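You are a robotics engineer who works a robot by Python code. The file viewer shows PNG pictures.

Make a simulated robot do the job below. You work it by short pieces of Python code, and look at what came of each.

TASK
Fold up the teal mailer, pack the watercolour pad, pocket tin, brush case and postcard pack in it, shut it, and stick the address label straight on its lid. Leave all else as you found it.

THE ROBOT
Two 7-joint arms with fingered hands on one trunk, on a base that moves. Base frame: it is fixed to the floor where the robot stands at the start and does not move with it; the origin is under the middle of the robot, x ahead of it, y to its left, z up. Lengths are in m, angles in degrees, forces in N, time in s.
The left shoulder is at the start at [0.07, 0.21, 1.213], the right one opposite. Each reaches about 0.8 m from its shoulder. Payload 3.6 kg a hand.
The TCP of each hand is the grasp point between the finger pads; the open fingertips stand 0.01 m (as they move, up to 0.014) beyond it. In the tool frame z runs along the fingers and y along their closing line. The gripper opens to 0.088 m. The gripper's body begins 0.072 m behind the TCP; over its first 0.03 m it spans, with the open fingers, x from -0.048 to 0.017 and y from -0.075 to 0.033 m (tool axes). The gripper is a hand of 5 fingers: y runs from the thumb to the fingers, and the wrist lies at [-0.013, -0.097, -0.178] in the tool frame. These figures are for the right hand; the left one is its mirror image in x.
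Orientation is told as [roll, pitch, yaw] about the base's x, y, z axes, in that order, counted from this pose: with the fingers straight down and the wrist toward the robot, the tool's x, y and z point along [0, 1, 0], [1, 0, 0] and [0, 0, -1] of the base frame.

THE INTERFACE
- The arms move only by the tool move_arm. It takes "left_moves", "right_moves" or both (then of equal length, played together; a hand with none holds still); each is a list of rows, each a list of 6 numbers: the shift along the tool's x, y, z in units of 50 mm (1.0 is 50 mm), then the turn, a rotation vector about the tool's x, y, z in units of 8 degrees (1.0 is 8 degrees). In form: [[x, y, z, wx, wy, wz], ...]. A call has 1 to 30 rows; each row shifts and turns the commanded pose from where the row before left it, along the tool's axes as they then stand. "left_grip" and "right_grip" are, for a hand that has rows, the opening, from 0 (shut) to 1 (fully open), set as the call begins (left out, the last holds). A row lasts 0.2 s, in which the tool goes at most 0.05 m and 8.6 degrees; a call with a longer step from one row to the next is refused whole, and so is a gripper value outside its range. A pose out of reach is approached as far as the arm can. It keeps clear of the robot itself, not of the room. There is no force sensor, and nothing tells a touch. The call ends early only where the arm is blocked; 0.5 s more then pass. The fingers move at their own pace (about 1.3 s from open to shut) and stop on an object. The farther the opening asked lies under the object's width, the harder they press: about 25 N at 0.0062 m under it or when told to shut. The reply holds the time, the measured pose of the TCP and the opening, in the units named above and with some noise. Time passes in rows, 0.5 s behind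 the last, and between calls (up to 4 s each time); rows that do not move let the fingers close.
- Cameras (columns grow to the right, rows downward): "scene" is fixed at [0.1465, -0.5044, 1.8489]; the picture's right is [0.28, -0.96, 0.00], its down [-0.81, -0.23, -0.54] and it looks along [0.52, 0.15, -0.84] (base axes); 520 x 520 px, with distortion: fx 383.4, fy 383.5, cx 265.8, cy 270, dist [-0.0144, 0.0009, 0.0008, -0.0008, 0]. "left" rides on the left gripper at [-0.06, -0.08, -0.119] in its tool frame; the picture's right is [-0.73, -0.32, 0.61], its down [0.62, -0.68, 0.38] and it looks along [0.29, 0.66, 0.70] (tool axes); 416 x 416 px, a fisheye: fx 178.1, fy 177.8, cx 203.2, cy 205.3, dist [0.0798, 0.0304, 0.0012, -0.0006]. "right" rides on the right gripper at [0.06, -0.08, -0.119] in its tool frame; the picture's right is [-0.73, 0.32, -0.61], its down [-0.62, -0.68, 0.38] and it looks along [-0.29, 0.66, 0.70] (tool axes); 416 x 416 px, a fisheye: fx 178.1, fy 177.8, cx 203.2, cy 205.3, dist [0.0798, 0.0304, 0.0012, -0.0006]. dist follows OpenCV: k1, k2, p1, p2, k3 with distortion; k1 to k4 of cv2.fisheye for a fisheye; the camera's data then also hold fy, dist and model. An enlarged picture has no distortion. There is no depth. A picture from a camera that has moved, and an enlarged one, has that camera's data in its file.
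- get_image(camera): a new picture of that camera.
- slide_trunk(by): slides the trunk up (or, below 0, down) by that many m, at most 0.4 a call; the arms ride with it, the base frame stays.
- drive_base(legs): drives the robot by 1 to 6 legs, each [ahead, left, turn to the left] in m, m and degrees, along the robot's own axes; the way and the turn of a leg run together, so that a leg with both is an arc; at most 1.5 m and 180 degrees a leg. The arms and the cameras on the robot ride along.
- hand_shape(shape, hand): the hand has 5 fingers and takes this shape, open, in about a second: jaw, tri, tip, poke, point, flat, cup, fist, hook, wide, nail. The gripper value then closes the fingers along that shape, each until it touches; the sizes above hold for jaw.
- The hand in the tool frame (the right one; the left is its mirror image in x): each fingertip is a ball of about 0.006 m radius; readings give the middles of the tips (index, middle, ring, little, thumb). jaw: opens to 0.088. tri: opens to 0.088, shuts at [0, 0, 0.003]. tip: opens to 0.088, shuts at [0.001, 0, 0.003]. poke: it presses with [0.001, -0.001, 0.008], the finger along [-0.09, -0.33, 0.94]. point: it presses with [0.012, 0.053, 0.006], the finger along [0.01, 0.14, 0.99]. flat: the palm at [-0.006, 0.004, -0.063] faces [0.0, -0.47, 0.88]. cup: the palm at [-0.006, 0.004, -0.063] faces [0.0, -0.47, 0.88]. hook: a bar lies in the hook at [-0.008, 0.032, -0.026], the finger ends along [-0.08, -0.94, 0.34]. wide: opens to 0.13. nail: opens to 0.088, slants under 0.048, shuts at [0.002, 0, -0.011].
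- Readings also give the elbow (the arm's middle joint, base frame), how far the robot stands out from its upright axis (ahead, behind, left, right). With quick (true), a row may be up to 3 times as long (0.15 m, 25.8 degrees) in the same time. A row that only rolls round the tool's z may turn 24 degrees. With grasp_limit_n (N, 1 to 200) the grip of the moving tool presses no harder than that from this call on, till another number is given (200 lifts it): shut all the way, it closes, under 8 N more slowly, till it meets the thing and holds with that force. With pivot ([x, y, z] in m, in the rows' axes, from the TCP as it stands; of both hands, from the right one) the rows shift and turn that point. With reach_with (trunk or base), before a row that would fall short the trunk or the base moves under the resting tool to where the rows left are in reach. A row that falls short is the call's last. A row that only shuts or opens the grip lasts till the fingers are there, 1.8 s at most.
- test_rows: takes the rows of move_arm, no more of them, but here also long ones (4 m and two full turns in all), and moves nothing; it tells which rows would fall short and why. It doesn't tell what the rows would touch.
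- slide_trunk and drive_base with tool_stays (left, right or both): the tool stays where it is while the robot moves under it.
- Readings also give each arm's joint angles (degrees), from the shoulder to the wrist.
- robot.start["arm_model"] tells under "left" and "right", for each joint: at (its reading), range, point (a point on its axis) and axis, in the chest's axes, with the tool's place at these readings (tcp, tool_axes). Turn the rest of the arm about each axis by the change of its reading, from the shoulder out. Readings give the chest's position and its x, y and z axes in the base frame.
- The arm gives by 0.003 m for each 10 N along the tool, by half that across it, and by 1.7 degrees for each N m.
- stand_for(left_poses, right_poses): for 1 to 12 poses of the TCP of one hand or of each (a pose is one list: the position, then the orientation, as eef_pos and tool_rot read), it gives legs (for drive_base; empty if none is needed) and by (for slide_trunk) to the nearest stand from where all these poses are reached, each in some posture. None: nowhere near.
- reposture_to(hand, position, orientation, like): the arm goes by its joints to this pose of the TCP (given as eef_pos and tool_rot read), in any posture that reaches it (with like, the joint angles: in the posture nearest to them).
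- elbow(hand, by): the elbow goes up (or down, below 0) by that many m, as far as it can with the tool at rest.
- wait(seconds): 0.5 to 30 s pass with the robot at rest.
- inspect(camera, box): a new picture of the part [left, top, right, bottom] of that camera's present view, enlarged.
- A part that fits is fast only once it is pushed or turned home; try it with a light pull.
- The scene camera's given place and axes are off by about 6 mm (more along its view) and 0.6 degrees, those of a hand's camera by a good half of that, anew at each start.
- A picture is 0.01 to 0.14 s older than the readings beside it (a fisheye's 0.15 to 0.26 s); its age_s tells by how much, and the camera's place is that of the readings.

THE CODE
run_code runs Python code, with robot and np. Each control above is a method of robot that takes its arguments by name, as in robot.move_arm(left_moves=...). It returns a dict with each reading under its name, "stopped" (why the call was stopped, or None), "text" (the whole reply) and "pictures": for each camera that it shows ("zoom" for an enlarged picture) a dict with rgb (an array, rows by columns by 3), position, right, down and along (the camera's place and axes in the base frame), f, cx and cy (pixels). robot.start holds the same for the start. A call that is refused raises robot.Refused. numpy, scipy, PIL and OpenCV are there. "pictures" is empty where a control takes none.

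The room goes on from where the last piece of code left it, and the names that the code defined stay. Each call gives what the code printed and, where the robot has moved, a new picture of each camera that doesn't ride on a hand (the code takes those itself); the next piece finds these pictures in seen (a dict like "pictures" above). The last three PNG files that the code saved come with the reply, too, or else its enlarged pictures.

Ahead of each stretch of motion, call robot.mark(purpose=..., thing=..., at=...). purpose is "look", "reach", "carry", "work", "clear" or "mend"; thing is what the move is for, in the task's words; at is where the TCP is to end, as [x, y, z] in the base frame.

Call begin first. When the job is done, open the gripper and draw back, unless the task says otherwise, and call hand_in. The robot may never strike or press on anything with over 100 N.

Request:
begin()

```text
The code runs in /workdir/runs/start0.
time_s: 0.0
left_eef_pos: [0.5655, 0.0138, 1.1591]
left_tool_rot: [0.1, 0.1, 0.2]
left_width: 0.0877
left_shape: jaw
left_fingertips: [[-0.005, 0.0489, 0.0019], [0.0088, 0.0504, 0.0032], [0.0226, 0.0503, 0.0], [0.0361, 0.0475, -0.0154], [0.0001, -0.0501, 0.0006]]
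left_joint angles: [110.9, 21.3, -94.3, 93.2, 74.2, -80.9, 73.8]
left_elbow: [0.3511, 0.2949, 1.3156]
right_eef_pos: [0.3644, -0.4379, 1.138]
right_tool_rot: [0.1, 0.1, 0.0]
right_width: 0.0876
right_shape: jaw
right_fingertips: [[0.0048, 0.0494, 0.0017], [-0.0091, 0.0505, 0.0028], [-0.0233, 0.0502, -0.0007], [-0.0361, 0.0485, -0.0155], [0.0004, -0.0494, 0.0015]]
right_joint angles: [-63.5, 72.3, 91.2, 125.7, 87.5, -80.9, 18.2]
right_elbow: [0.0112, -0.5117, 1.1864]
trunk travel left (down, up): [-0.749, 0.191]
robot x, y, heading: [-0.0016, 0.0017, 0.1]
stands out: [0.629, 0.267, 0.355, 0.572]
chest position: [0.0029, -0.0019, 1.2112]
chest axes: [[1.0, 0.0, -0.0021], [0.0, 1.0, 0.0014], [0.0021, -0.0014, 1.0]]
at 0 s; pictures: scene
```

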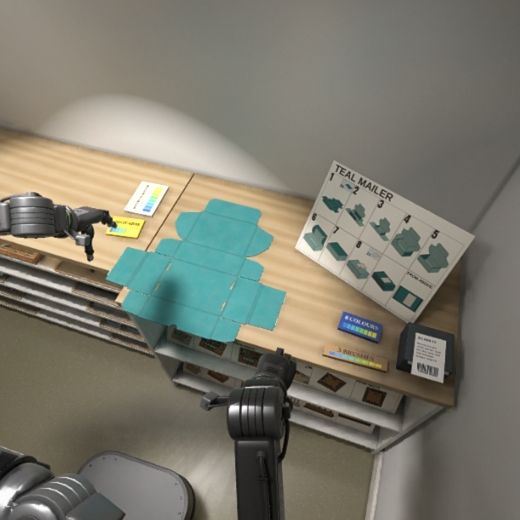

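```python
import json
print({k:v for k,v in robot.start.items() if k not in ('pictures','text')})
from PIL import Image
def sv(r,name,cam=None):
    ps=r['pictures']
    p=ps[cam] if cam else list(ps.values())[0]
    Image.fromarray(np.asarray(p['rgb']).astype(np.uint8)).save(name)
    return p
zb=sv(robot.inspect(camera='scene',box=[290,150,480,340]),'board.png')
zm=sv(robot.inspect(camera='scene',box=[100,170,300,370]),'mailer.png')
zr=sv(robot.inspect(camera='scene',box=[310,260,470,420]),'right.png')
print({k:v for k,v in zb.items() if k!='rgb'}, zb['rgb'].shape)
```

```text
{'stopped': None, 'time_s': 0.0, 'left_eef_pos': [0.5655, 0.0138, 1.1591], 'left_tool_rot': [0.1, 0.1, 0.2], 'left_width': 0.0877, 'left_shape': 'jaw', 'left_fingertips': [[-0.005, 0.0489, 0.0019], [0.0088, 0.0504, 0.0032], [0.0226, 0.0503, 0.0], [0.0361, 0.0475, -0.0154], [0.0001, -0.0501, 0.0006]], 'left_joint angles': [110.9, 21.3, -94.3, 93.2, 74.2, -80.9, 73.8], 'left_elbow': [0.3511, 0.2949, 1.3156], 'right_eef_pos': [0.3644, -0.4379, 1.138], 'right_tool_rot': [0.1, 0.1, 0.0], 'right_width': 0.0876, 'right_shape': 'jaw', 'right_fingertips': [[0.0048, 0.0494, 0.0017], [-0.0091, 0.0505, 0.0028], [-0.0233, 0.0502, -0.0007], [-0.0361, 0.0485, -0.0155], [0.0004, -0.0494, 0.0015]], 'right_joint angles': [-63.5, 72.3, 91.2, 125.7, 87.5, -80.9, 18.2], 'right_elbow': [0.0112, -0.5117, 1.1864], 'trunk travel left (down, up)': [-0.749, 0.191], 'robot x, y, heading': [-0.0016, 0.0017, 0.1], 'stands out': [0.629, 0.267, 0.355, 0.572], 'chest position': [0.0029, -0.0019, 1.2112], 'chest axes': [[1.0, 0.0, -0.0021], [0.0, 1.0, 0.0014], [0.0021, -0.0014, 1.0]], 'arm_model': {'left': {'at': [110.88, 21.31, -94.34, 93.2, 74.19, -80.88, 73.78], 'range': [[-66.0, 170.0], [-23.0, 147.0], [-147.0, 147.0], [2.0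, 144.0], [-164.0, 164.0], [-81.0, 81.0], [-172.0, 172.0]], 'point': [[0.0674, 0.1441, 0.0001], [0.0674, 0.212, 0.0], [0.1475, 0.2455, 0.0307], [0.3449, 0.2966, 0.104], [0.4002, 0.2174, 0.1177], [0.4629, 0.0297, 0.126], [0.4961, 0.0297, 0.0822]], 'axis': [[0.0, -1.0, 0.0014], [-0.3584, 0.0013, 0.9336], [-0.8697, -0.3639, -0.3334], [0.3317, 0.0692, -0.9408], [-0.3164, 0.9477, -0.0418], [-0.7648, -0.2809, -0.5798], [-0.6043, 0.0007, 0.7967]], 'slides': [False, False, False, False, False, False, False], 'tcp': [0.5604, 0.0169, -0.0515], 'tool_axes': [[-0.0009, 1.0, -0.0016], [1.0, 0.001, 0.0032], [0.0032, -0.0016, -1.0]]}, 'right': {'at': [-63.51, 72.29, 91.23, 125.66, 87.47, -80.93, 18.15], 'range': [[-66.0, 170.0], [-23.0, 147.0], [-147.0, 147.0], [2.0, 144.0], [-164.0, 164.0], [-81.0, 81.0], [-172.0, 172.0]], 'point': [[0.0674, -0.1406, 0.0005], [0.0674, -0.2086, 0.0006], [0.0424, -0.2962, -0.0118], [0.0085, -0.5097, -0.0278], [0.0949, -0.5086, 0.0177], [0.2617, -0.4474, 0.1051], [0.295, -0.4475, 0.0612]], 'axis': [[0.0, -1.0, 0.0014], [-0.4479, 0.0013, 0.8941], [-0.272, -0.9528, -0.1349], [-0.4661, 0.0078, 0.8847], [0.8426, 0.3088, 0.4412], [0.2489, -0.9498, 0.1894], [0.6044, -0.0005, -0.7967]], 'slides': [False, False, False, False, False, False, False], 'tcp': [0.3592, -0.435, -0.0725], 'tool_axes': [[-0.0008, 1.0, -0.0012], [1.0, 0.0008, 0.0032], [0.0032, -0.0012, -1.0]]}}}
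{'position': array([ 0.1465, -0.5044,  1.8489]), 'right': array([ 0.2767, -0.9609,  0.    ]), 'down': array([-0.8062, -0.2322, -0.5441]), 'along': array([ 0.5229,  0.1506, -0.839 ]), 'f': 1040.1, 'cx': -65.8, 'cy': 328.7, 'age_s': 0.115} (520, 520, 3)
at 0 s; pictures: board.png, mailer.png, right.png
```

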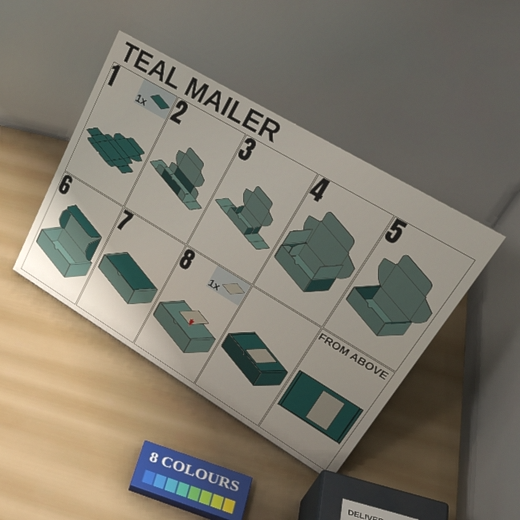

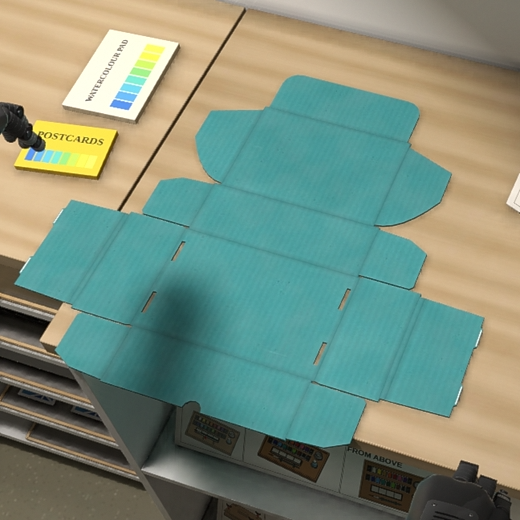

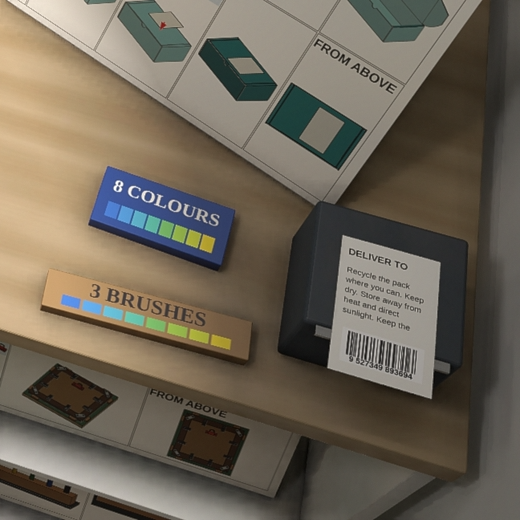

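```python
z=sv(robot.inspect(camera='scene',box=[313,168,400,255]),'b1.png')
z=sv(robot.inspect(camera='scene',box=[380,205,467,292]),'b2.png')
z=sv(robot.inspect(camera='scene',box=[298,208,385,295]),'b3.png')
```

```text
at 0 s; pictures: b1.png, b2.png, b3.png
```

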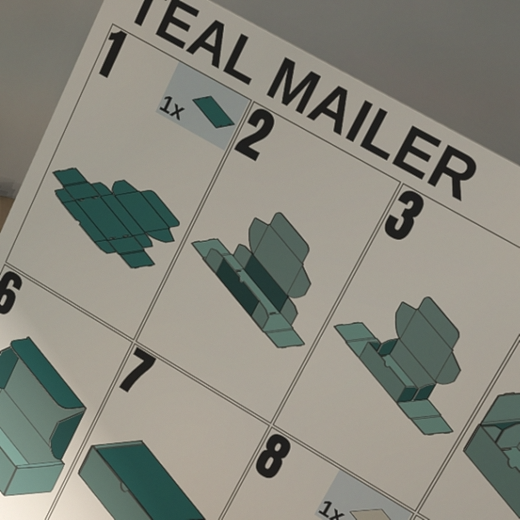

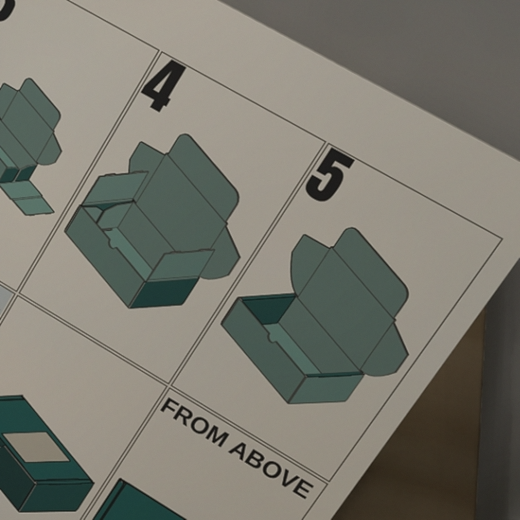

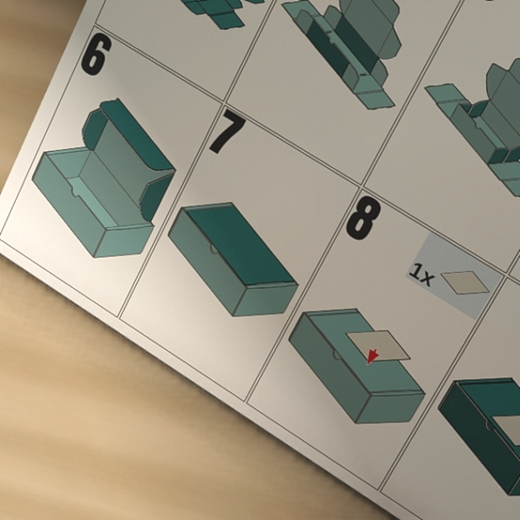

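```python
z=sv(robot.inspect(camera='scene',box=[345,240,432,327]),'b4.png')
hl=sv(robot.get_image(camera='left'),'l.png')
hr=sv(robot.get_image(camera='right'),'r.png')
print({k:v for k,v in hl.items() if k!='rgb'})
print({k:v for k,v in hr.items() if k!='rgb'})
print({k:v for k,v in robot.start['pictures']['scene'].items() if k!='rgb'})
```

```text
{'position': array([ 0.4866, -0.047 ,  1.2767]), 'right': array([-0.3235, -0.7254, -0.6076]), 'down': array([-0.6824,  0.6236, -0.3814]), 'along': array([ 0.6556,  0.2912, -0.6968]), 'f': 178.1, 'cx': 203.2, 'cy': 205.3, 'fy': 177.8, 'dist': array([ 0.0798,  0.0304,  0.0012, -0.0006]), 'model': 'fisheye', 'age_s': 0.173}
{'position': array([ 0.2838, -0.378 ,  1.2562]), 'right': array([ 0.324 , -0.7283,  0.604 ]), 'down': array([-0.6814, -0.6225, -0.385 ]), 'along': array([ 0.6563, -0.2868, -0.6979]), 'f': 178.1, 'cx': 203.2, 'cy': 205.3, 'fy': 177.8, 'dist': array([ 0.0798,  0.0304,  0.0012, -0.0006]), 'model': 'fisheye', 'age_s': 0.222}
{'position': array([ 0.1465, -0.5044,  1.8489]), 'right': array([ 0.2767, -0.9609,  0.    ]), 'down': array([-0.8062, -0.2322, -0.5441]), 'along': array([ 0.5229,  0.1506, -0.839 ]), 'f': 383.4, 'cx': 265.8, 'cy': 270.0, 'fy': 383.5, 'dist': array([-0.0144,  0.0009,  0.0008, -0.0008,  0.    ]), 'model': 'radial', 'age_s': 0.115}
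at 0 s; pictures: b4.png, l.png, r.png
```

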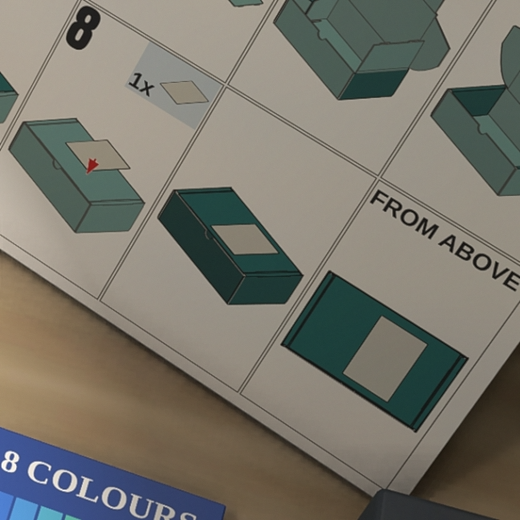

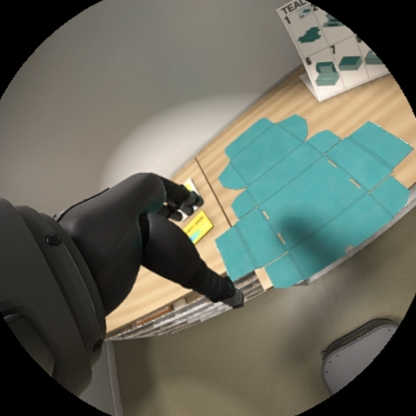

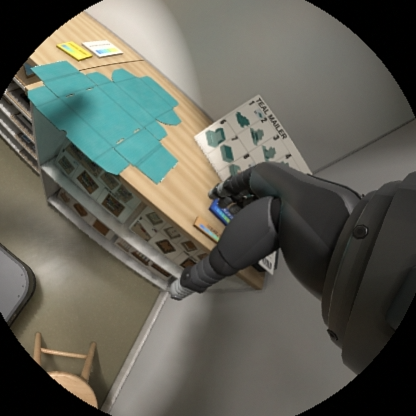

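```python
import cv2
def ray(p,u,v):
    K=np.array([[p['f'],0,p['cx']],[0,p.get('fy',p['f']),p['cy']],[0,0,1.]])
    m=p.get('model')
    pt=np.array([[[u,v]]],float)
    if m=='fisheye':
        x,y=cv2.fisheye.undistortPoints(pt,K,np.array(p['dist'],float))[0,0]
    elif m=='radial':
        x,y=cv2.undistortPoints(pt,K,np.array(p['dist'],float))[0,0]
    else:
        x=(u-p['cx'])/p['f']; y=(v-p['cy'])/p.get('fy',p['f'])
    d=x*np.array(p['right'])+y*np.array(p['down'])+np.array(p['along'])
    return np.array(p['position'],float), d/np.linalg.norm(d)
def proj(p,P):
    P=np.atleast_2d(np.array(P,float))-np.array(p['position'])
    c=np.stack([P@np.array(p['right']),P@np.array(p['down']),P@np.array(p['along'])],1)
    K=np.array([[p['f'],0,p['cx']],[0,p.get('fy',p['f']),p['cy']],[0,0,1.]])
    m=p.get('model')
    if m=='fisheye':
        r=np.hypot(c[:,0],c[:,1]); th=np.arctan2(r,c[:,2]); k=p['dist']
        td=th*(1+k[0]*th**2+k[1]*th**4+k[2]*th**6+k[3]*th**8)
        s=td/np.maximum(r,1e-9)
        return np.stack([K[0,0]*c[:,0]*s+K[0,2],K[1,1]*c[:,1]*s+K[1,2]],1)
    d=np.array(p['dist'],float) if m=='radial' else np.zeros(5)
    return cv2.projectPoints(c.reshape(-1,1,3),np.zeros(3),np.zeros(3),K,d)[0].reshape(-1,2)
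def onz(p,u,v,z):
    o,d=ray(p,u,v); return o+d*(z-o[2])/d[2]
def tri(*obs):
    A=np.zeros((3,3));b=np.zeros(3)
    rs=[ray(*o) for o in obs]
    for o,d in rs:
        M=np.eye(3)-np.outer(d,d);A+=M;b+=M@o
    P=np.linalg.solve(A,b)
    return P,[float(np.linalg.norm(np.cross(P-o,d))) for o,d in rs]
np.set_printoptions(precision=4,suppress=True)
S0=robot.start['pictures']['scene']
zl=sv(robot.inspect(camera='left',box=[205,100,416,311]),'zl.png')
zrr=sv(robot.inspect(camera='right',box=[20,25,200,205]),'zr.png')
for q in (zl,zrr): print({k:v for k,v in q.items() if k!='rgb'},q['rgb'].shape)
```

```text
{'position': array([ 0.4866, -0.047 ,  1.2767]), 'right': array([-0.3235, -0.7254, -0.6076]), 'down': array([-0.6824,  0.6236, -0.3814]), 'along': array([ 0.6556,  0.2912, -0.6968]), 'f': 97.0, 'cx': 207.8, 'cy': 207.8, 'age_s': 0.173} (416, 416, 3)
{'position': array([ 0.2838, -0.378 ,  1.2562]), 'right': array([ 0.324 , -0.7283,  0.604 ]), 'down': array([-0.6814, -0.6225, -0.385 ]), 'along': array([ 0.6563, -0.2868, -0.6979]), 'f': 194.2, 'cx': 416.2, 'cy': 416.2, 'age_s': 0.222} (416, 416, 3)
at 0 s; pictures: zl.png, zr.png
```

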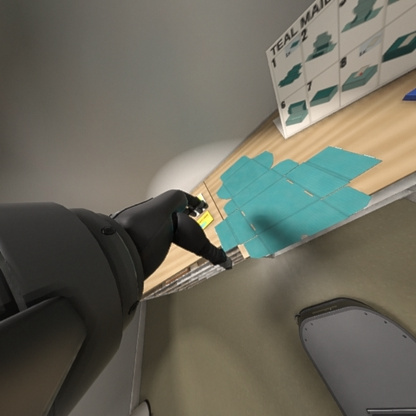

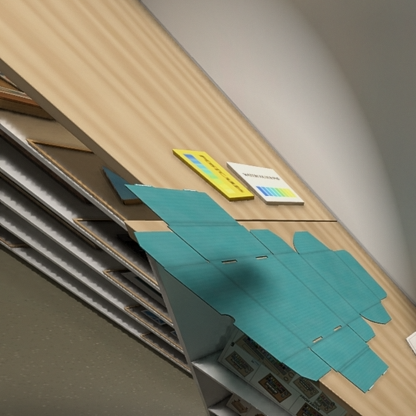

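```python
print(tri((zm,485,318),(hl,369,122),(hr,179,162)))
print(tri((zm,451,417),(hl,414,148),(hr,160,183)))
print(tri((zm,71,200),(hl,216,242),(hr,66,61)))
print(tri((zm,15,287),(hl,235,280),(hr,34,66)))
def up(p,box,s,name):
    im=Image.fromarray(np.asarray(p['rgb']).astype(np.uint8)).crop(box)
    im=im.resize((im.width*s,im.height*s),Image.BICUBIC); im.save(name)
up(hl,(205,100,416,300),4,'a.png')
up(hr,(15,25,200,200),5,'b.png')
```

```text
(array([ 0.7193, -0.3993,  0.8581]), [0.014518271807730727, 0.005345489022294345, 0.012071469656448753])
(array([ 0.5904, -0.3949,  0.8634]), [0.016953057761734166, 0.005428894933420542, 0.015758454601926083])
(array([0.722 , 0.1219, 0.8796]), [0.00978794640551344, 0.00872814342409014, 0.0064757535607701516])
(array([0.5951, 0.1134, 0.8948]), [0.01647283513984332, 0.008145105577273071, 0.011513288206811103])
at 0 s; pictures: a.png, b.png
```

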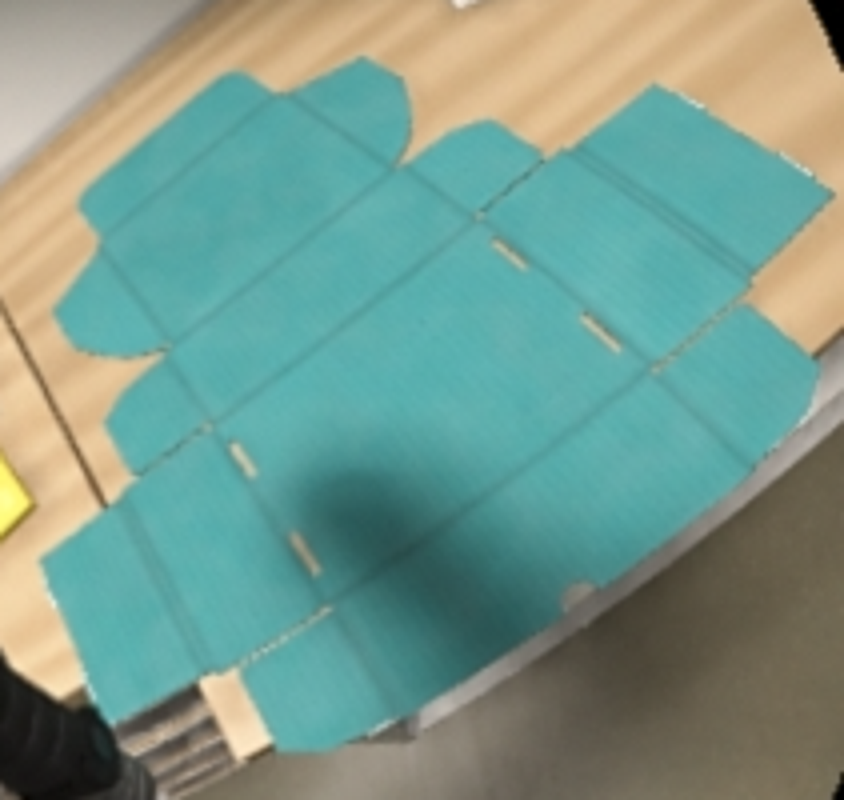

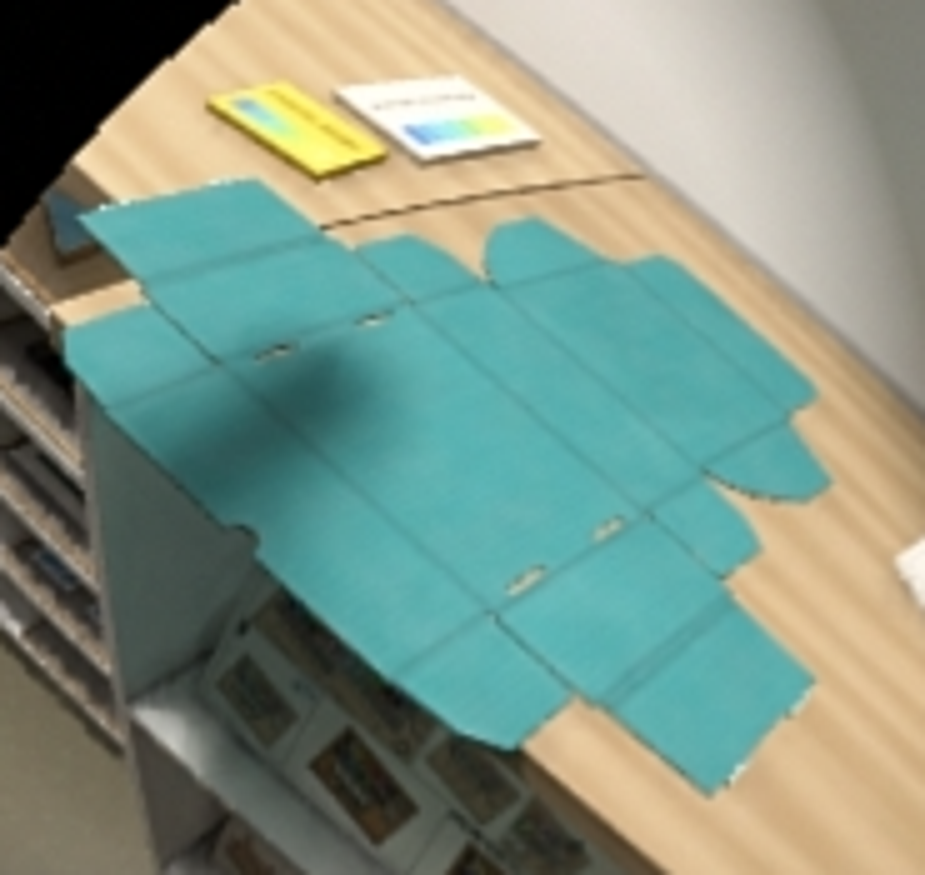

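```python
def ortho(p,z,xr,yr,res=0.001):
    # image: up = +x, left = +y
    xs=np.arange(xr[1],xr[0],-res); ys=np.arange(yr[1],yr[0],-res)
    X,Y=np.meshgrid(xs,ys,indexing='ij')
    P=np.stack([X.ravel(),Y.ravel(),np.full(X.size,z)],1)
    uv=proj(p,P).astype(np.float32).reshape(len(xs),len(ys),2)
    return cv2.remap(np.asarray(p['rgb']).astype(np.uint8),uv[...,0],uv[...,1],cv2.INTER_CUBIC)
def grid(im,xr,yr,res=0.001,step=0.05):
    im=im.copy()
    for x in np.arange(np.ceil(xr[0]/step)*step,xr[1],step):
        r=int(round((xr[1]-x)/res)); cv2.line(im,(0,r),(10,r),(255,0,0),1); cv2.putText(im,f'{x:.2f}',(12,r+4),0,0.4,(255,0,0),1)
    for y in np.arange(np.ceil(yr[0]/step)*step,yr[1],step):
        c=int(round((yr[1]-y)/res)); cv2.line(im,(c,0),(c,10),(255,0,0),1); cv2.putText(im,f'{y:.2f}',(c-15,22),0,0.4,(255,0,0),1)
    return im
xr=(0.45,1.1);yr=(-0.5,0.3)
for n,p in (('os',zm),('ol',hl),('or',hr)):
    Image.fromarray(grid(ortho(p,0.86,xr,yr),xr,yr)).save(n+'.png')
```

```text
at 0 s; pictures: os.png, ol.png, or.png
```

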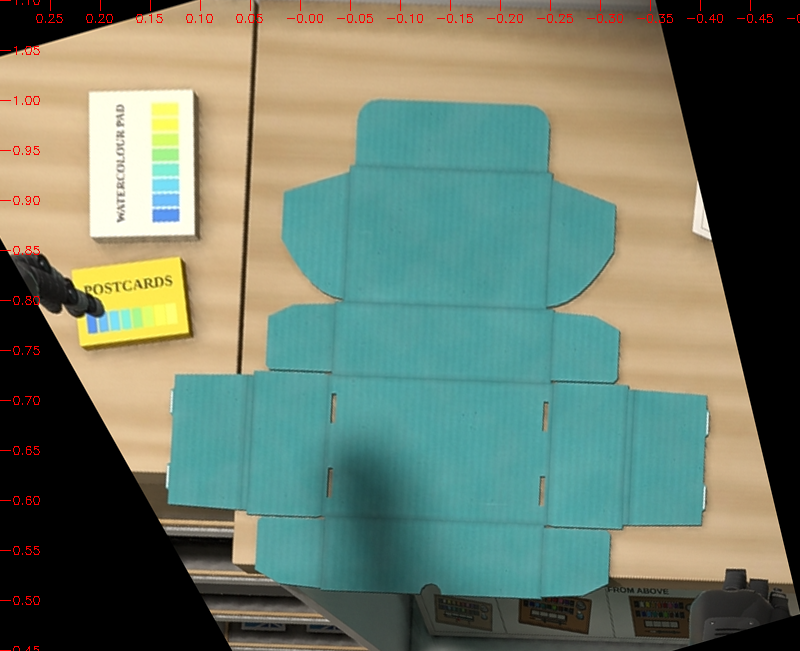

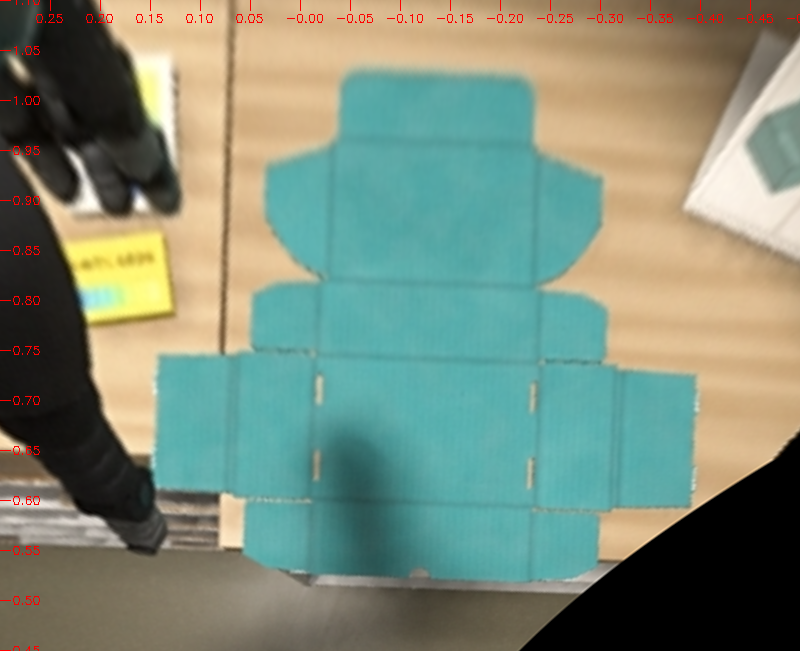

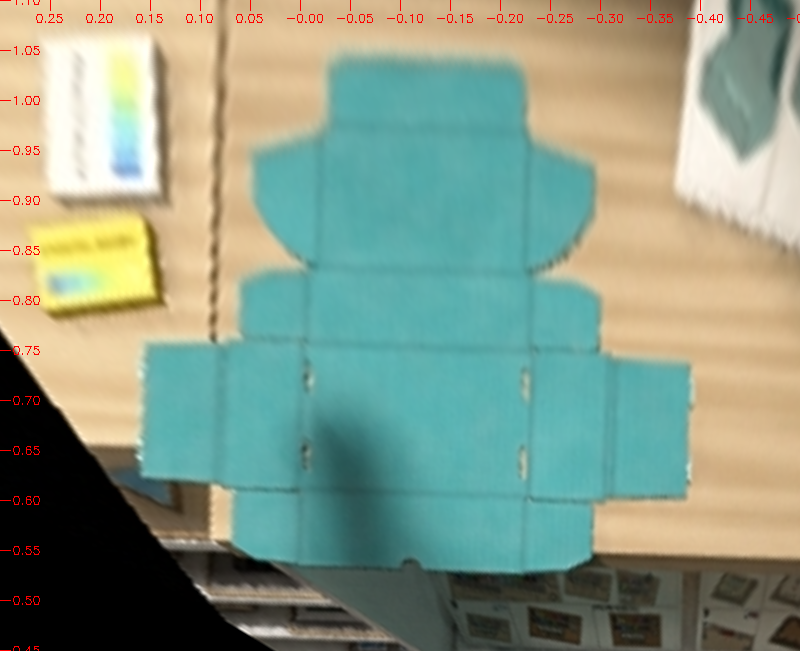

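```python
from scipy.optimize import least_squares
from scipy.spatial.transform import Rotation as Rot
def teal(im):
    im=im.astype(np.float32)+1
    return np.clip(((im[...,1]+im[...,2])/2-im[...,0])/((im[...,1]+im[...,2])/2)*2+0.45,0,1).astype(np.float32)
Os,Ol,Or=[ortho(p,0.86,xr,yr) for p in (zm,hl,hr)]
Ts,Tl,Tr=[cv2.GaussianBlur((teal(o)>0.7).astype(np.float32),(0,0),2) for o in (Os,Ol,Or)]
M=np.zeros(Ts.shape,np.uint8); M[30:620,135:730]=1; M[:330,:215]=0; M[:300,660:]=0
for T in (Ts,Tl,Tr): T*=M
src=np.float32([[707,396],[702,525],[175,375],[168,503],[351,166],[552,173]])
Hs={}
for n,T,dst in (('l',Tl,[[697,375],[692,507],[158,355],[153,489],[332,138],[535,146]]),('r',Tr,[[690,363],[687,498],[146,343],[141,478],[324,124],[527,133]])):
    H,_=cv2.findHomography(src,np.float32(dst))
    cc,H=cv2.findTransformECC(Ts,T,H.astype(np.float32),cv2.MOTION_HOMOGRAPHY,(3,200,1e-7),None,3)
    Hs[n]=H; print(cc)
pts=np.float32([[707,396],[702,525],[175,375],[168,503],[351,166],[552,173],[332,373],[550,382],[324,517],[545,525],[370,100],[540,105],[430,590]])
def o2w(c,z=0.86): return np.stack([xr[1]-c[:,1]*0.001,yr[1]-c[:,0]*0.001,np.full(len(c),z)],1)
obs={'s':proj(zm,o2w(pts))}
for n,p in (('l',hl),('r',hr)):
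    obs[n]=proj(p,o2w(cv2.perspectiveTransform(pts[None],Hs[n])[0]))
def corr(p,c):
    # c: dpos(3) in camera axes, rotvec(3) in camera axes
    q=dict(p); R=np.stack([p['right'],p['down'],p['along']],1)
    u,_,vt=np.linalg.svd(R); R=u@vt
    q['position']=np.array(p['position'])+R@c[:3]
    R2=R@Rot.from_rotvec(c[3:6]).as_matrix()
    q['right'],q['down'],q['along']=R2.T
    return q
cams={'s':zm,'l':hl,'r':hr}
sig={'s':np.array([.004,.004,.008,.007,.007,.007]),'l':np.array([.002,.002,.003,.004,.004,.004]),'r':np.array([.002,.002,.003,.004,.004,.004])}
def res(v):
    z=v[0]; out=[]; XY=v[19:].reshape(-1,2); P=np.c_[XY,np.full(len(XY),z)]
    for i,n in enumerate('slr'):
        c=v[1+6*i:7+6*i]; out.append(c/sig[n])
        out.append(((proj(corr(cams[n],c),P)-obs[n])/(0.7 if n=='s' else 0.4)).ravel())
    return np.concatenate(out)
v0=np.r_[0.87,np.zeros(18),o2w(pts)[:,:2].ravel()]
r=least_squares(res,v0,x_scale=0.01)
print(r.cost,r.x[0],r.x[1:19].reshape(3,6)); print(r.x[19:].reshape(-1,2))
C=np.linalg.inv(r.jac.T@r.jac); print(np.sqrt(np.diag(C))[[0,19,20]])
```

```text
0.9947219322689755
0.9830493479790944
16.19346459154651 0.8626966143666996 [[-0.0038 -0.0021  0.006   0.0162 -0.0031 -0.0062]
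 [-0.001  -0.0009 -0.0009 -0.0022  0.0009 -0.0008]
 [-0.0002  0.0019  0.0012 -0.0058 -0.001  -0.0008]]
[[ 0.7244 -0.3933]
 [ 0.594  -0.3898]
 [ 0.7433  0.1408]
 [ 0.6128  0.146 ]
 [ 0.9569 -0.0336]
 [ 0.9502 -0.2357]
 [ 0.7461 -0.0174]
 [ 0.7379 -0.2363]
 [ 0.5997 -0.0113]
 [ 0.593  -0.233 ]
 [ 1.0243 -0.0518]
 [ 1.0195 -0.2228]
 [ 0.5264 -0.1186]]
[0.004  0.0038 0.0023]
at 0 s; pictures: none, as the robot has not moved
```

```python
CAL={'scene':r.x[1:7].copy(),'left':r.x[7:13].copy(),'right':r.x[13:19].copy()}
def zoom(cam,box,name=None):
    p=list(robot.inspect(camera=cam,box=[int(round(b)) for b in box])['pictures'].values())[0]
    if name: Image.fromarray(np.asarray(p['rgb']).astype(np.uint8)).save(name)
    p=dict(p); p['cam']=cam; p['raw']=dict(p)
    q=corr(p,CAL[cam]); return q
z1=zoom('scene',[208,258,295,345],'a.png')
z2=zoom('scene',[103,235,190,322],'b.png')
z3=zoom('scene',[188,193,275,280],'c.png')
```

```text
at 0 s; pictures: a.png, b.png, c.png
```

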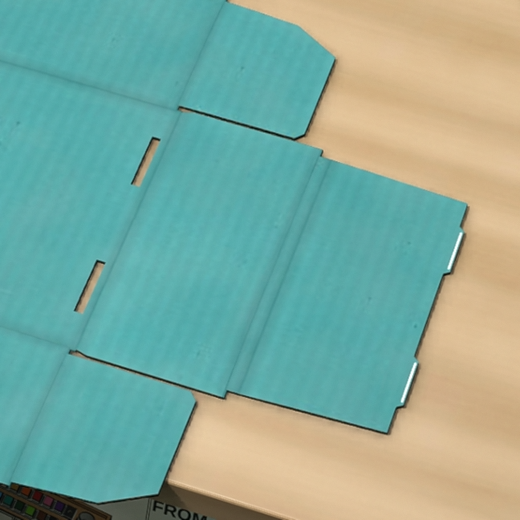

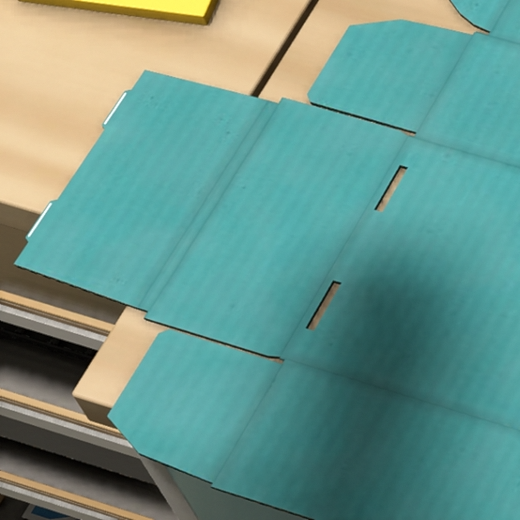

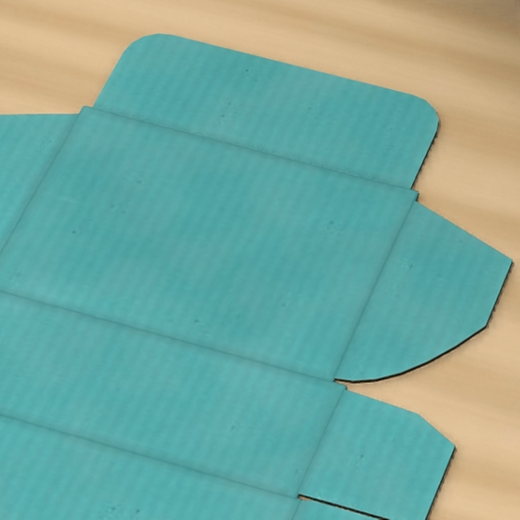

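```python
z4=zoom('scene',[95,170,182,257],'a.png')
z5=zoom('scene',[312,298,399,385],'b.png')
z6=zoom('scene',[385,310,472,397],'c.png')
```

```text
at 0 s; pictures: a.png, b.png, c.png
```

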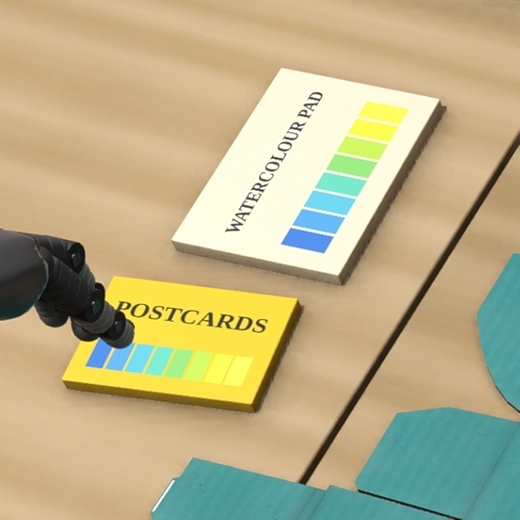

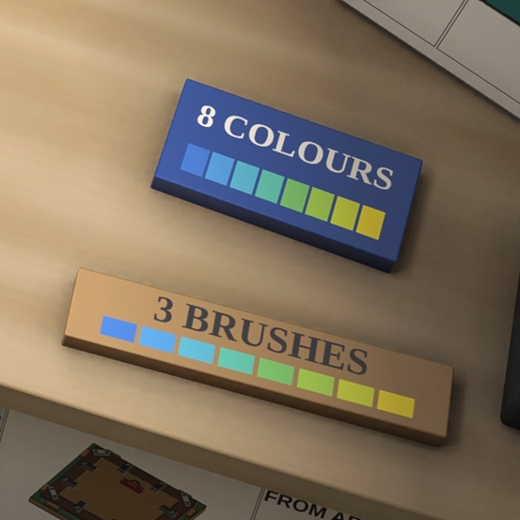

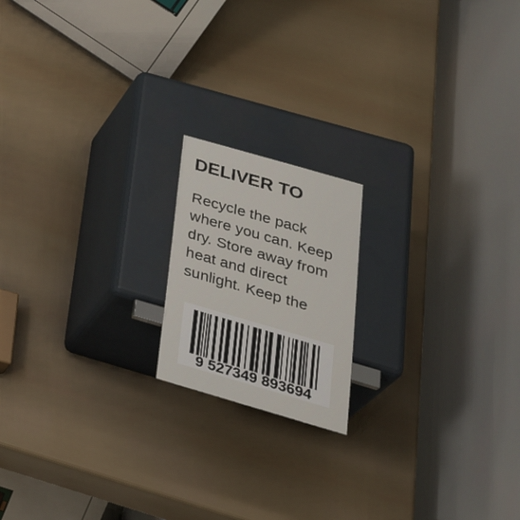

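```python
ZT=0.8627
def pr(p,pts,z,lab=''):
    for q in pts: print(lab,q,onz(p,q[0],q[1],z)[:2])
print('right side')
pr(z1,[(180,108),(72,351),(322,150),(225,394),(330,160),(237,393),(466,204),(388,430),(462,233),(447,272),(416,362),(401,405),(152,138),(160,139),(131,185),(96,261),(105,262),(75,310),(227,0),(303,27),(335,60),(305,133),(295,137),(195,403),(158,493),(100,502),(10,483),(189,391)],ZT)
print('left side')
pr(z2,[(415,134),(283,360),(281,99),(146,318),(145,71),(15,263),(400,166),(375,209),(333,281),(307,328),(474,34),(350,25),(310,102),(160,333),(109,417),(142,455),(212,486)],ZT)
print('lid')
pr(z3,[(83,106),(418,192),(335,380),(346,387),(96,108),(411,189),(165,34),(415,95),(440,118),(512,262),(486,325),(415,200),(298,497),(0,293),(0,415)],ZT)
print('items')
pr(z4,[(281,68),(440,99),(340,276),(172,241)],ZT+0.010,'pad')
pr(z4,[(342,286),(177,250)],ZT-0.002,'padb')
pr(z4,[(114,276),(299,298),(252,403),(62,380)],ZT+0.010,'post')
pr(z4,[(255,412),(67,389)],ZT-0.002,'postb')
pr(z5,[(187,79),(423,160),(395,259),(154,174)],ZT+0.018,'tin')
pr(z5,[(391,272),(151,188)],ZT-0.002,'tinb')
pr(z5,[(80,267),(453,368),(446,437),(64,334)],ZT+0.014,'brush')
pr(z5,[(441,445),(62,345)],ZT-0.002,'brushb')
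```

```text
right side
 (180, 108) [ 0.7381 -0.2384]
 (72, 351) [ 0.5923 -0.2335]
 (322, 150) [ 0.7345 -0.3154]
 (225, 394) [ 0.5915 -0.3106]
 (330, 160) [ 0.73   -0.3209]
 (237, 393) [ 0.5936 -0.3159]
 (466, 204) [ 0.7245 -0.3932]
 (388, 430) [ 0.5956 -0.3895]
 (462, 233) [ 0.7079 -0.3956]
 (447, 272) [ 0.6846 -0.3941]
 (416, 362) [ 0.6333 -0.3926]
 (401, 405) [ 0.6096 -0.3919]
 (152, 138) [ 0.7169 -0.2306]
 (160, 139) [ 0.7175 -0.2347]
 (131, 185) [ 0.6876 -0.2297]
 (96, 261) [ 0.6418 -0.2277]
 (105, 262) [ 0.6425 -0.2321]
 (75, 310) [ 0.6135 -0.2272]
 (227, 0) [ 0.8096 -0.2403]
 (303, 27) [ 0.8043 -0.2839]
 (335, 60) [ 0.7891 -0.3059]
 (305, 133) [ 0.7418 -0.3041]
 (295, 137) [ 0.7381 -0.3   ]
 (195, 403) [ 0.5831 -0.2985]
 (158, 493) [ 0.5351 -0.2967]
 (100, 502) [ 0.5234 -0.2726]
 (10, 483) [ 0.5204 -0.2296]
 (189, 391) [ 0.5882 -0.2938]
left side
 (415, 134) [ 0.7459 -0.0167]
 (283, 360) [ 0.6002 -0.011 ]
 (281, 99) [0.7468 0.0616]
 (146, 318) [0.6029 0.0657]
 (145, 71) [0.7431 0.1404]
 (15, 263) [0.6135 0.1453]
 (400, 166) [ 0.7247 -0.0177]
 (375, 209) [ 0.696  -0.0166]
 (333, 281) [ 0.6496 -0.0148]
 (307, 328) [ 0.6205 -0.0143]
 (474, 34) [ 0.817  -0.0197]
 (350, 25) [0.8035 0.0478]
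 (310, 102) [0.7494 0.0459]
 (160, 333) [0.597  0.0548]
 (109, 417) [0.5469 0.0561]
 (142, 455) [0.5327 0.0307]
 (212, 486) [ 0.5271 -0.0094]
lid
 (83, 106) [ 0.957  -0.0321]
 (418, 192) [ 0.9499 -0.2365]
 (335, 380) [ 0.813  -0.2327]
 (346, 387) [ 0.8103 -0.2397]
 (96, 108) [ 0.9577 -0.0399]
 (411, 189) [ 0.9508 -0.2321]
 (165, 34) [ 1.0241 -0.0573]
 (415, 95) [ 1.0196 -0.2132]
 (440, 118) [ 1.0066 -0.2323]
 (512, 262) [ 0.9165 -0.3008]
 (486, 325) [ 0.8708 -0.2992]
 (415, 200) [ 0.9438 -0.2366]
 (298, 497) [ 0.7375 -0.2377]
 (0, 293) [ 0.8167 -0.0398]
 (0, 415) [ 0.7417 -0.0715]
items
pad (281, 68) [1.0217 0.2251]
pad (440, 99) [1.0248 0.1211]
pad (340, 276) [0.8782 0.1161]
pad (172, 241) [0.8752 0.2204]
padb (342, 286) [0.8806 0.1192]
padb (177, 250) [0.8787 0.2231]
post (114, 276) [0.8418 0.2391]
post (299, 298) [0.8566 0.1309]
post (252, 403) [0.7806 0.1213]
post (62, 380) [0.7656 0.2288]
postb (255, 412) [0.7831 0.1245]
postb (67, 389) [0.7682 0.2319]
tin (187, 79) [ 0.6996 -0.5669]
tin (423, 160) [ 0.6888 -0.6795]
tin (395, 259) [ 0.6355 -0.6732]
tin (154, 174) [ 0.6462 -0.5608]
tinb (391, 272) [ 0.6386 -0.6759]
tinb (151, 188) [ 0.649  -0.5621]
brush (80, 267) [ 0.5931 -0.5373]
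brush (453, 368) [ 0.5929 -0.7051]
brush (446, 437) [ 0.5606 -0.7057]
brush (64, 334) [ 0.5596 -0.5369]
brushb (441, 445) [ 0.5631 -0.7074]
brushb (62, 345) [ 0.561  -0.5377]
at 0 s; pictures: none, as the robot has not moved
```

```python
za=zoom('scene',[0,170,130,300],'a.png')
zb_=zoom('scene',[185,335,315,465],'b.png')
S0c=corr(S0,CAL['scene'])
for h in (0.2,0.3): print([onz(S0c,u,v,h) for u,v in ((105,452),(160,468),(195,495))])
xr2=(0.35,1.2);yr2=(-1.0,0.45)
Image.fromarray(grid(ortho(S0c,0.861,xr2,yr2,0.00125),xr2,yr2,0.00125,0.1)).save('c.png')
```

```text
[array([0.2053, 0.1742, 0.2   ]), array([ 0.2155, -0.0574,  0.2   ]), array([ 0.1699, -0.2209,  0.2   ])]
[array([0.2019, 0.1332, 0.3   ]), array([ 0.2116, -0.0843,  0.3   ]), array([ 0.1687, -0.2378,  0.3   ])]
at 0 s; pictures: a.png, b.png, c.png
```

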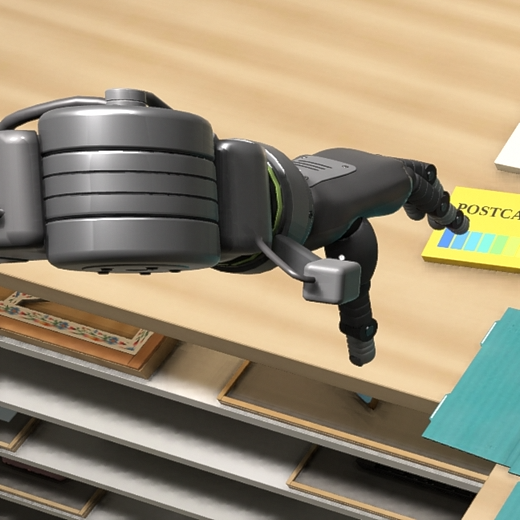

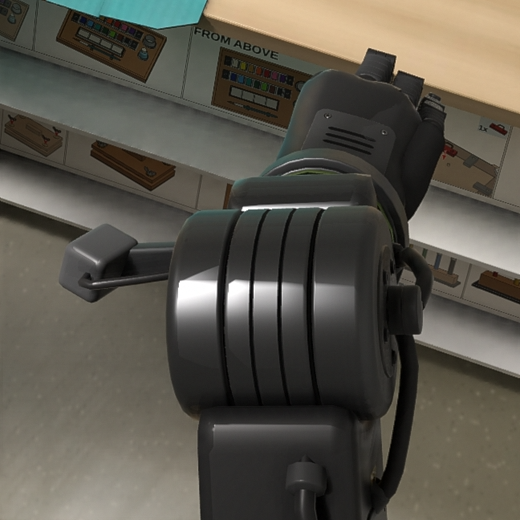

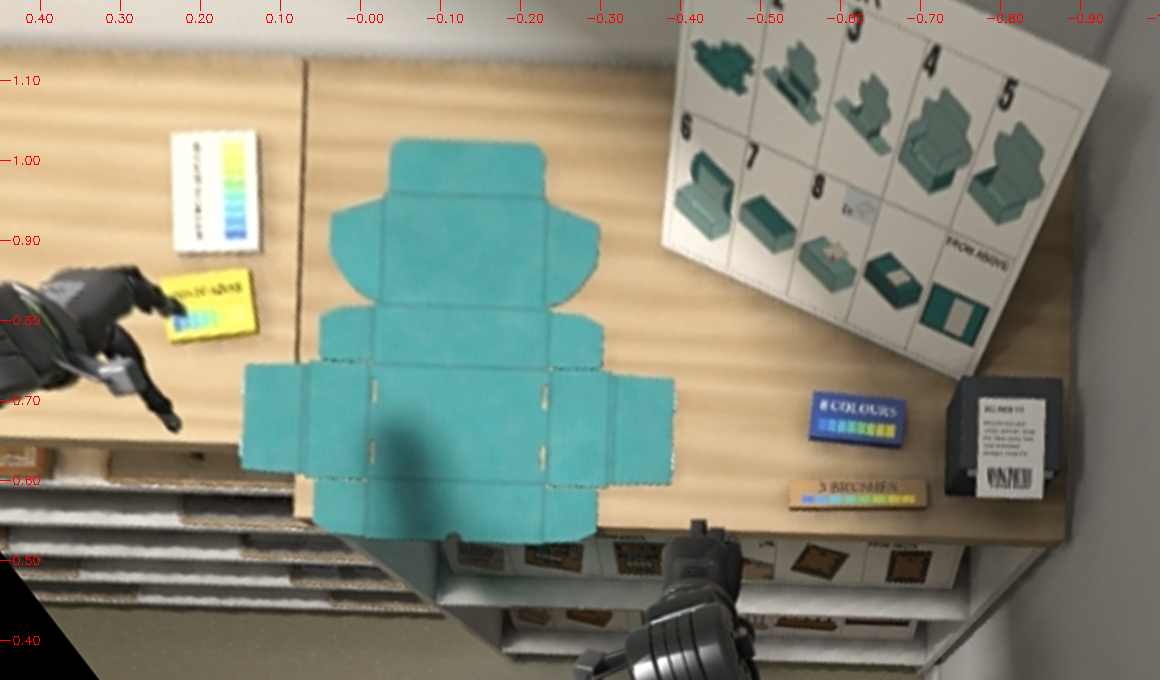

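```python
print('stool',[onz(hr,u,v,z) for u,v,z in ((65,390,0.45),(65,390,0.6),(40,338,0),(92,345,0))])
AM=robot.start['arm_model']
R0=np.array([[0,1,0],[1,0,0],[0,0,-1.]]).T  # columns: tool axes in base
def rpy2R(rpy): return Rot.from_euler('xyz',rpy,degrees=True).as_matrix()@R0
def R2rpy(R): return Rot.from_matrix(R@R0.T).as_euler('xyz',degrees=True)
def rodr(a,t):
    K=np.array([[0,-a[2],a[1]],[a[2],0,-a[0]],[-a[1],a[0],0]]); return np.eye(3)+np.sin(t)*K+(1-np.cos(t))*K@K
def fk(h,q):
    m=AM[h]; R=np.eye(3); t=np.zeros(3); pts=[]
    for i in range(7):
        a=np.array(m['axis'][i]); a=a/np.linalg.norm(a); p=np.array(m['point'][i])
        pts.append(R@p+t)
        Ri=rodr(a,np.radians(q[i]-m['at'][i]))
        t=t+R@(p-Ri@p); R=R@Ri
    return R@np.array(m['tcp'])+t, R@np.array(m['tool_axes']).T, np.array(pts)
def ik(h,P,R,chest,q0=None,w=0.002):
    m=AM[h]; lo,hi=np.array(m['range']).T
    q0=np.clip(np.array(m['at'] if q0 is None else q0,float),lo+0.01,hi-0.01)
    def f(q):
        p,Rq,_=fk(h,q)
        return np.r_[(p+chest-P)*100,Rot.from_matrix(Rq@R.T).as_rotvec()*20,w*(q-q0)*0.1]
    r=least_squares(f,q0,bounds=(lo,hi))
    e=f(r.x); return r.x,np.linalg.norm(e[:3])*10,np.degrees(np.linalg.norm(e[3:6])/20)
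for h in ('left','right'):
    p,R,pts=fk(h,AM[h]['at']); print(p,np.linalg.norm(pts[3]-pts[1]),np.linalg.norm(pts[5]-pts[3]))
    print(fk(h,[0,0,0,2,0,0,0]))
t=robot.test_rows(right_moves=[[2,2,3,0,0,0]])
print(t['text'])
print(robot.stand_for(left_poses=[[0.67,-0.08,0.87,0,0,-30]],right_poses=[[0.95,-0.25,0.87,0,0,30],[0.55,-0.15,0.87,0,0,30]])['text'])
```

```text
stool [array([-0.06  , -0.5384,  0.45  ]), array([ 0.004 , -0.5086,  0.6   ]), array([-0.0608, -0.3701,  0.    ]), array([ 0.0382, -0.6404,  0.    ])]
[ 0.5604  0.0169 -0.0515] 0.3081872969478138 0.2926492952323651
(array([ 0.0567,  0.1982, -0.8001]), array([[-0.0001,  0.8204, -0.5718],
       [ 1.    , -0.0006, -0.0012],
       [-0.0014, -0.5718, -0.8204]]), array([[ 0.0674,  0.1441,  0.0001],
       [ 0.0674,  0.212 ,  0.    ],
       [ 0.0676,  0.2119, -0.0921],
       [ 0.0972,  0.2115, -0.3067],
       [ 0.0715,  0.2114, -0.4009],
       [ 0.0789,  0.2112, -0.5988],
       [ 0.0809,  0.2111, -0.6537]]))
[ 0.3592 -0.435  -0.0725] 0.30811845124886633 0.292666943811562
(array([ 0.0566, -0.1971, -0.7996]), array([[ 0.    ,  0.8203, -0.572 ],
       [ 1.    , -0.0008, -0.0011],
       [-0.0014, -0.572 , -0.8203]]), array([[ 0.0674, -0.1406,  0.0005],
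       [ 0.0674, -0.2086,  0.0006],
       [ 0.0676, -0.2087, -0.0913],
       [ 0.0972, -0.209 , -0.3061],
       [ 0.0715, -0.2091, -0.4003],
       [ 0.0789, -0.2094, -0.5982],
       [ 0.0809, -0.2095, -0.6532]]))
every row is in reach
right fingertips at the last pose, as now bent (base frame): [[0.512, -0.332, 0.986], [0.513, -0.346, 0.985], [0.513, -0.36, 0.988], [0.511, -0.373, 1.004], [0.413, -0.337, 0.987]]
legs: [[0.225, -0.15, 0.0], [0.0, 0.0, 15.0]]
by: 0.0
at 0 s; pictures: scene
```

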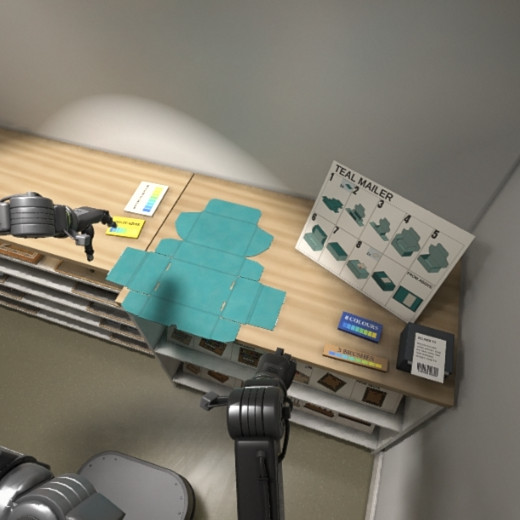

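```python
hrc=corr(hr,CAL['right']); hlc=corr(hl,CAL['left'])
xr2=(-0.5,0.7);yr2=(-1.0,0.4)
Image.fromarray(grid(ortho(hrc,0.0,xr2,yr2,0.002),xr2,yr2,0.002,0.1)).save('a.png')
Image.fromarray(grid(ortho(S0c,0.2,xr2,yr2,0.002),xr2,yr2,0.002,0.1)).save('b.png')
Image.fromarray(grid(ortho(hlc,0.2,xr2,yr2,0.002),xr2,yr2,0.002,0.1)).save('c.png')
```

```text
at 0 s; pictures: a.png, b.png, c.png
```

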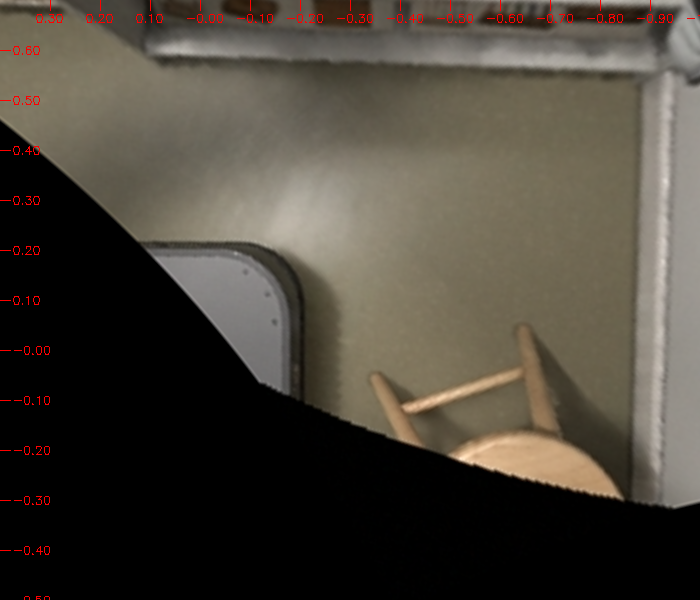

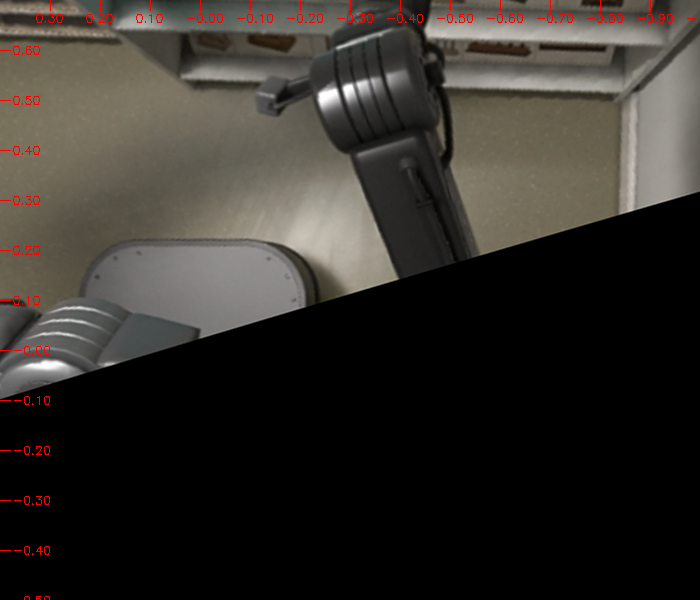

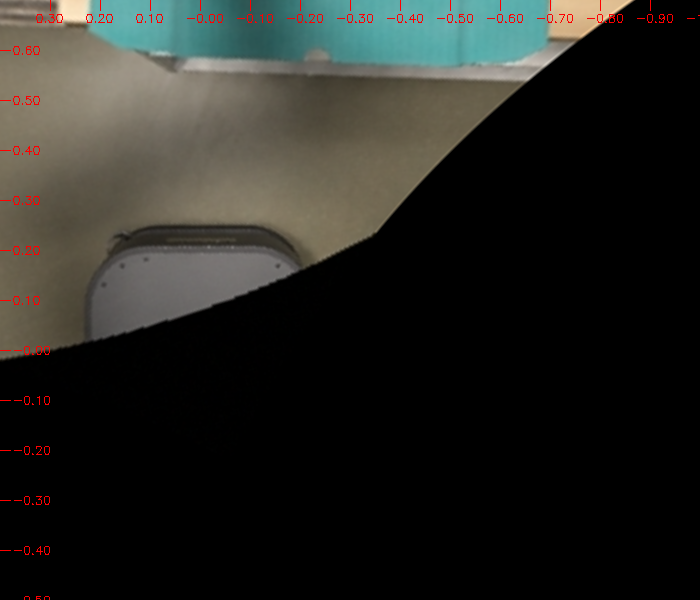

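```python
def planeview(p,O,e1,e2,r1,r2,res=0.0004,step=0.02):
    a=np.arange(r1[0],r1[1],res); b=np.arange(r2[0],r2[1],res)
    B,A=np.meshgrid(b,a,indexing='ij')
    P=np.array(O)+A.reshape(-1,1)*np.array(e1)+B.reshape(-1,1)*np.array(e2)
    uv=proj(p,P).astype(np.float32).reshape(len(b),len(a),2)
    im=cv2.remap(np.asarray(p['rgb']).astype(np.uint8),uv[...,0],uv[...,1],cv2.INTER_CUBIC)
    im=(255*(im/255.)**0.7).astype(np.uint8)
    for t in np.arange(np.ceil(r1[0]/step)*step,r1[1],step):
        c=int(round((t-r1[0])/res)); cv2.putText(im,f'{t*1000:.0f}',(c-10,12),0,0.4,(255,0,0),1)
        for s in np.arange(np.ceil(r2[0]/step)*step,r2[1],step):
            rr=int(round((s-r2[0])/res)); cv2.circle(im,(c,rr),1,(255,0,0),-1)
    for s in np.arange(np.ceil(r2[0]/step)*step,r2[1],step):
        rr=int(round((s-r2[0])/res)); cv2.putText(im,f'{s*1000:.0f}',(0,rr+4),0,0.4,(255,0,0),1)
    return im
ST=robot.start
RL=rpy2R(ST['left_tool_rot']); PL=np.array(ST['left_eef_pos'])
RR=rpy2R(ST['right_tool_rot']); PR=np.array(ST['right_eef_pos'])
Image.fromarray(planeview(za,PL+RL@[-0.003,0,0],RL[:,1],RL[:,2],(-0.16,0.10),(-0.24,0.03))).save('a.png')
Image.fromarray(planeview(hrc,PR+RR@[0.003,0,0],RR[:,1],RR[:,2],(-0.12,0.10),(-0.16,0.03))).save('b.png')
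```

```text
at 0 s; pictures: a.png, b.png
```

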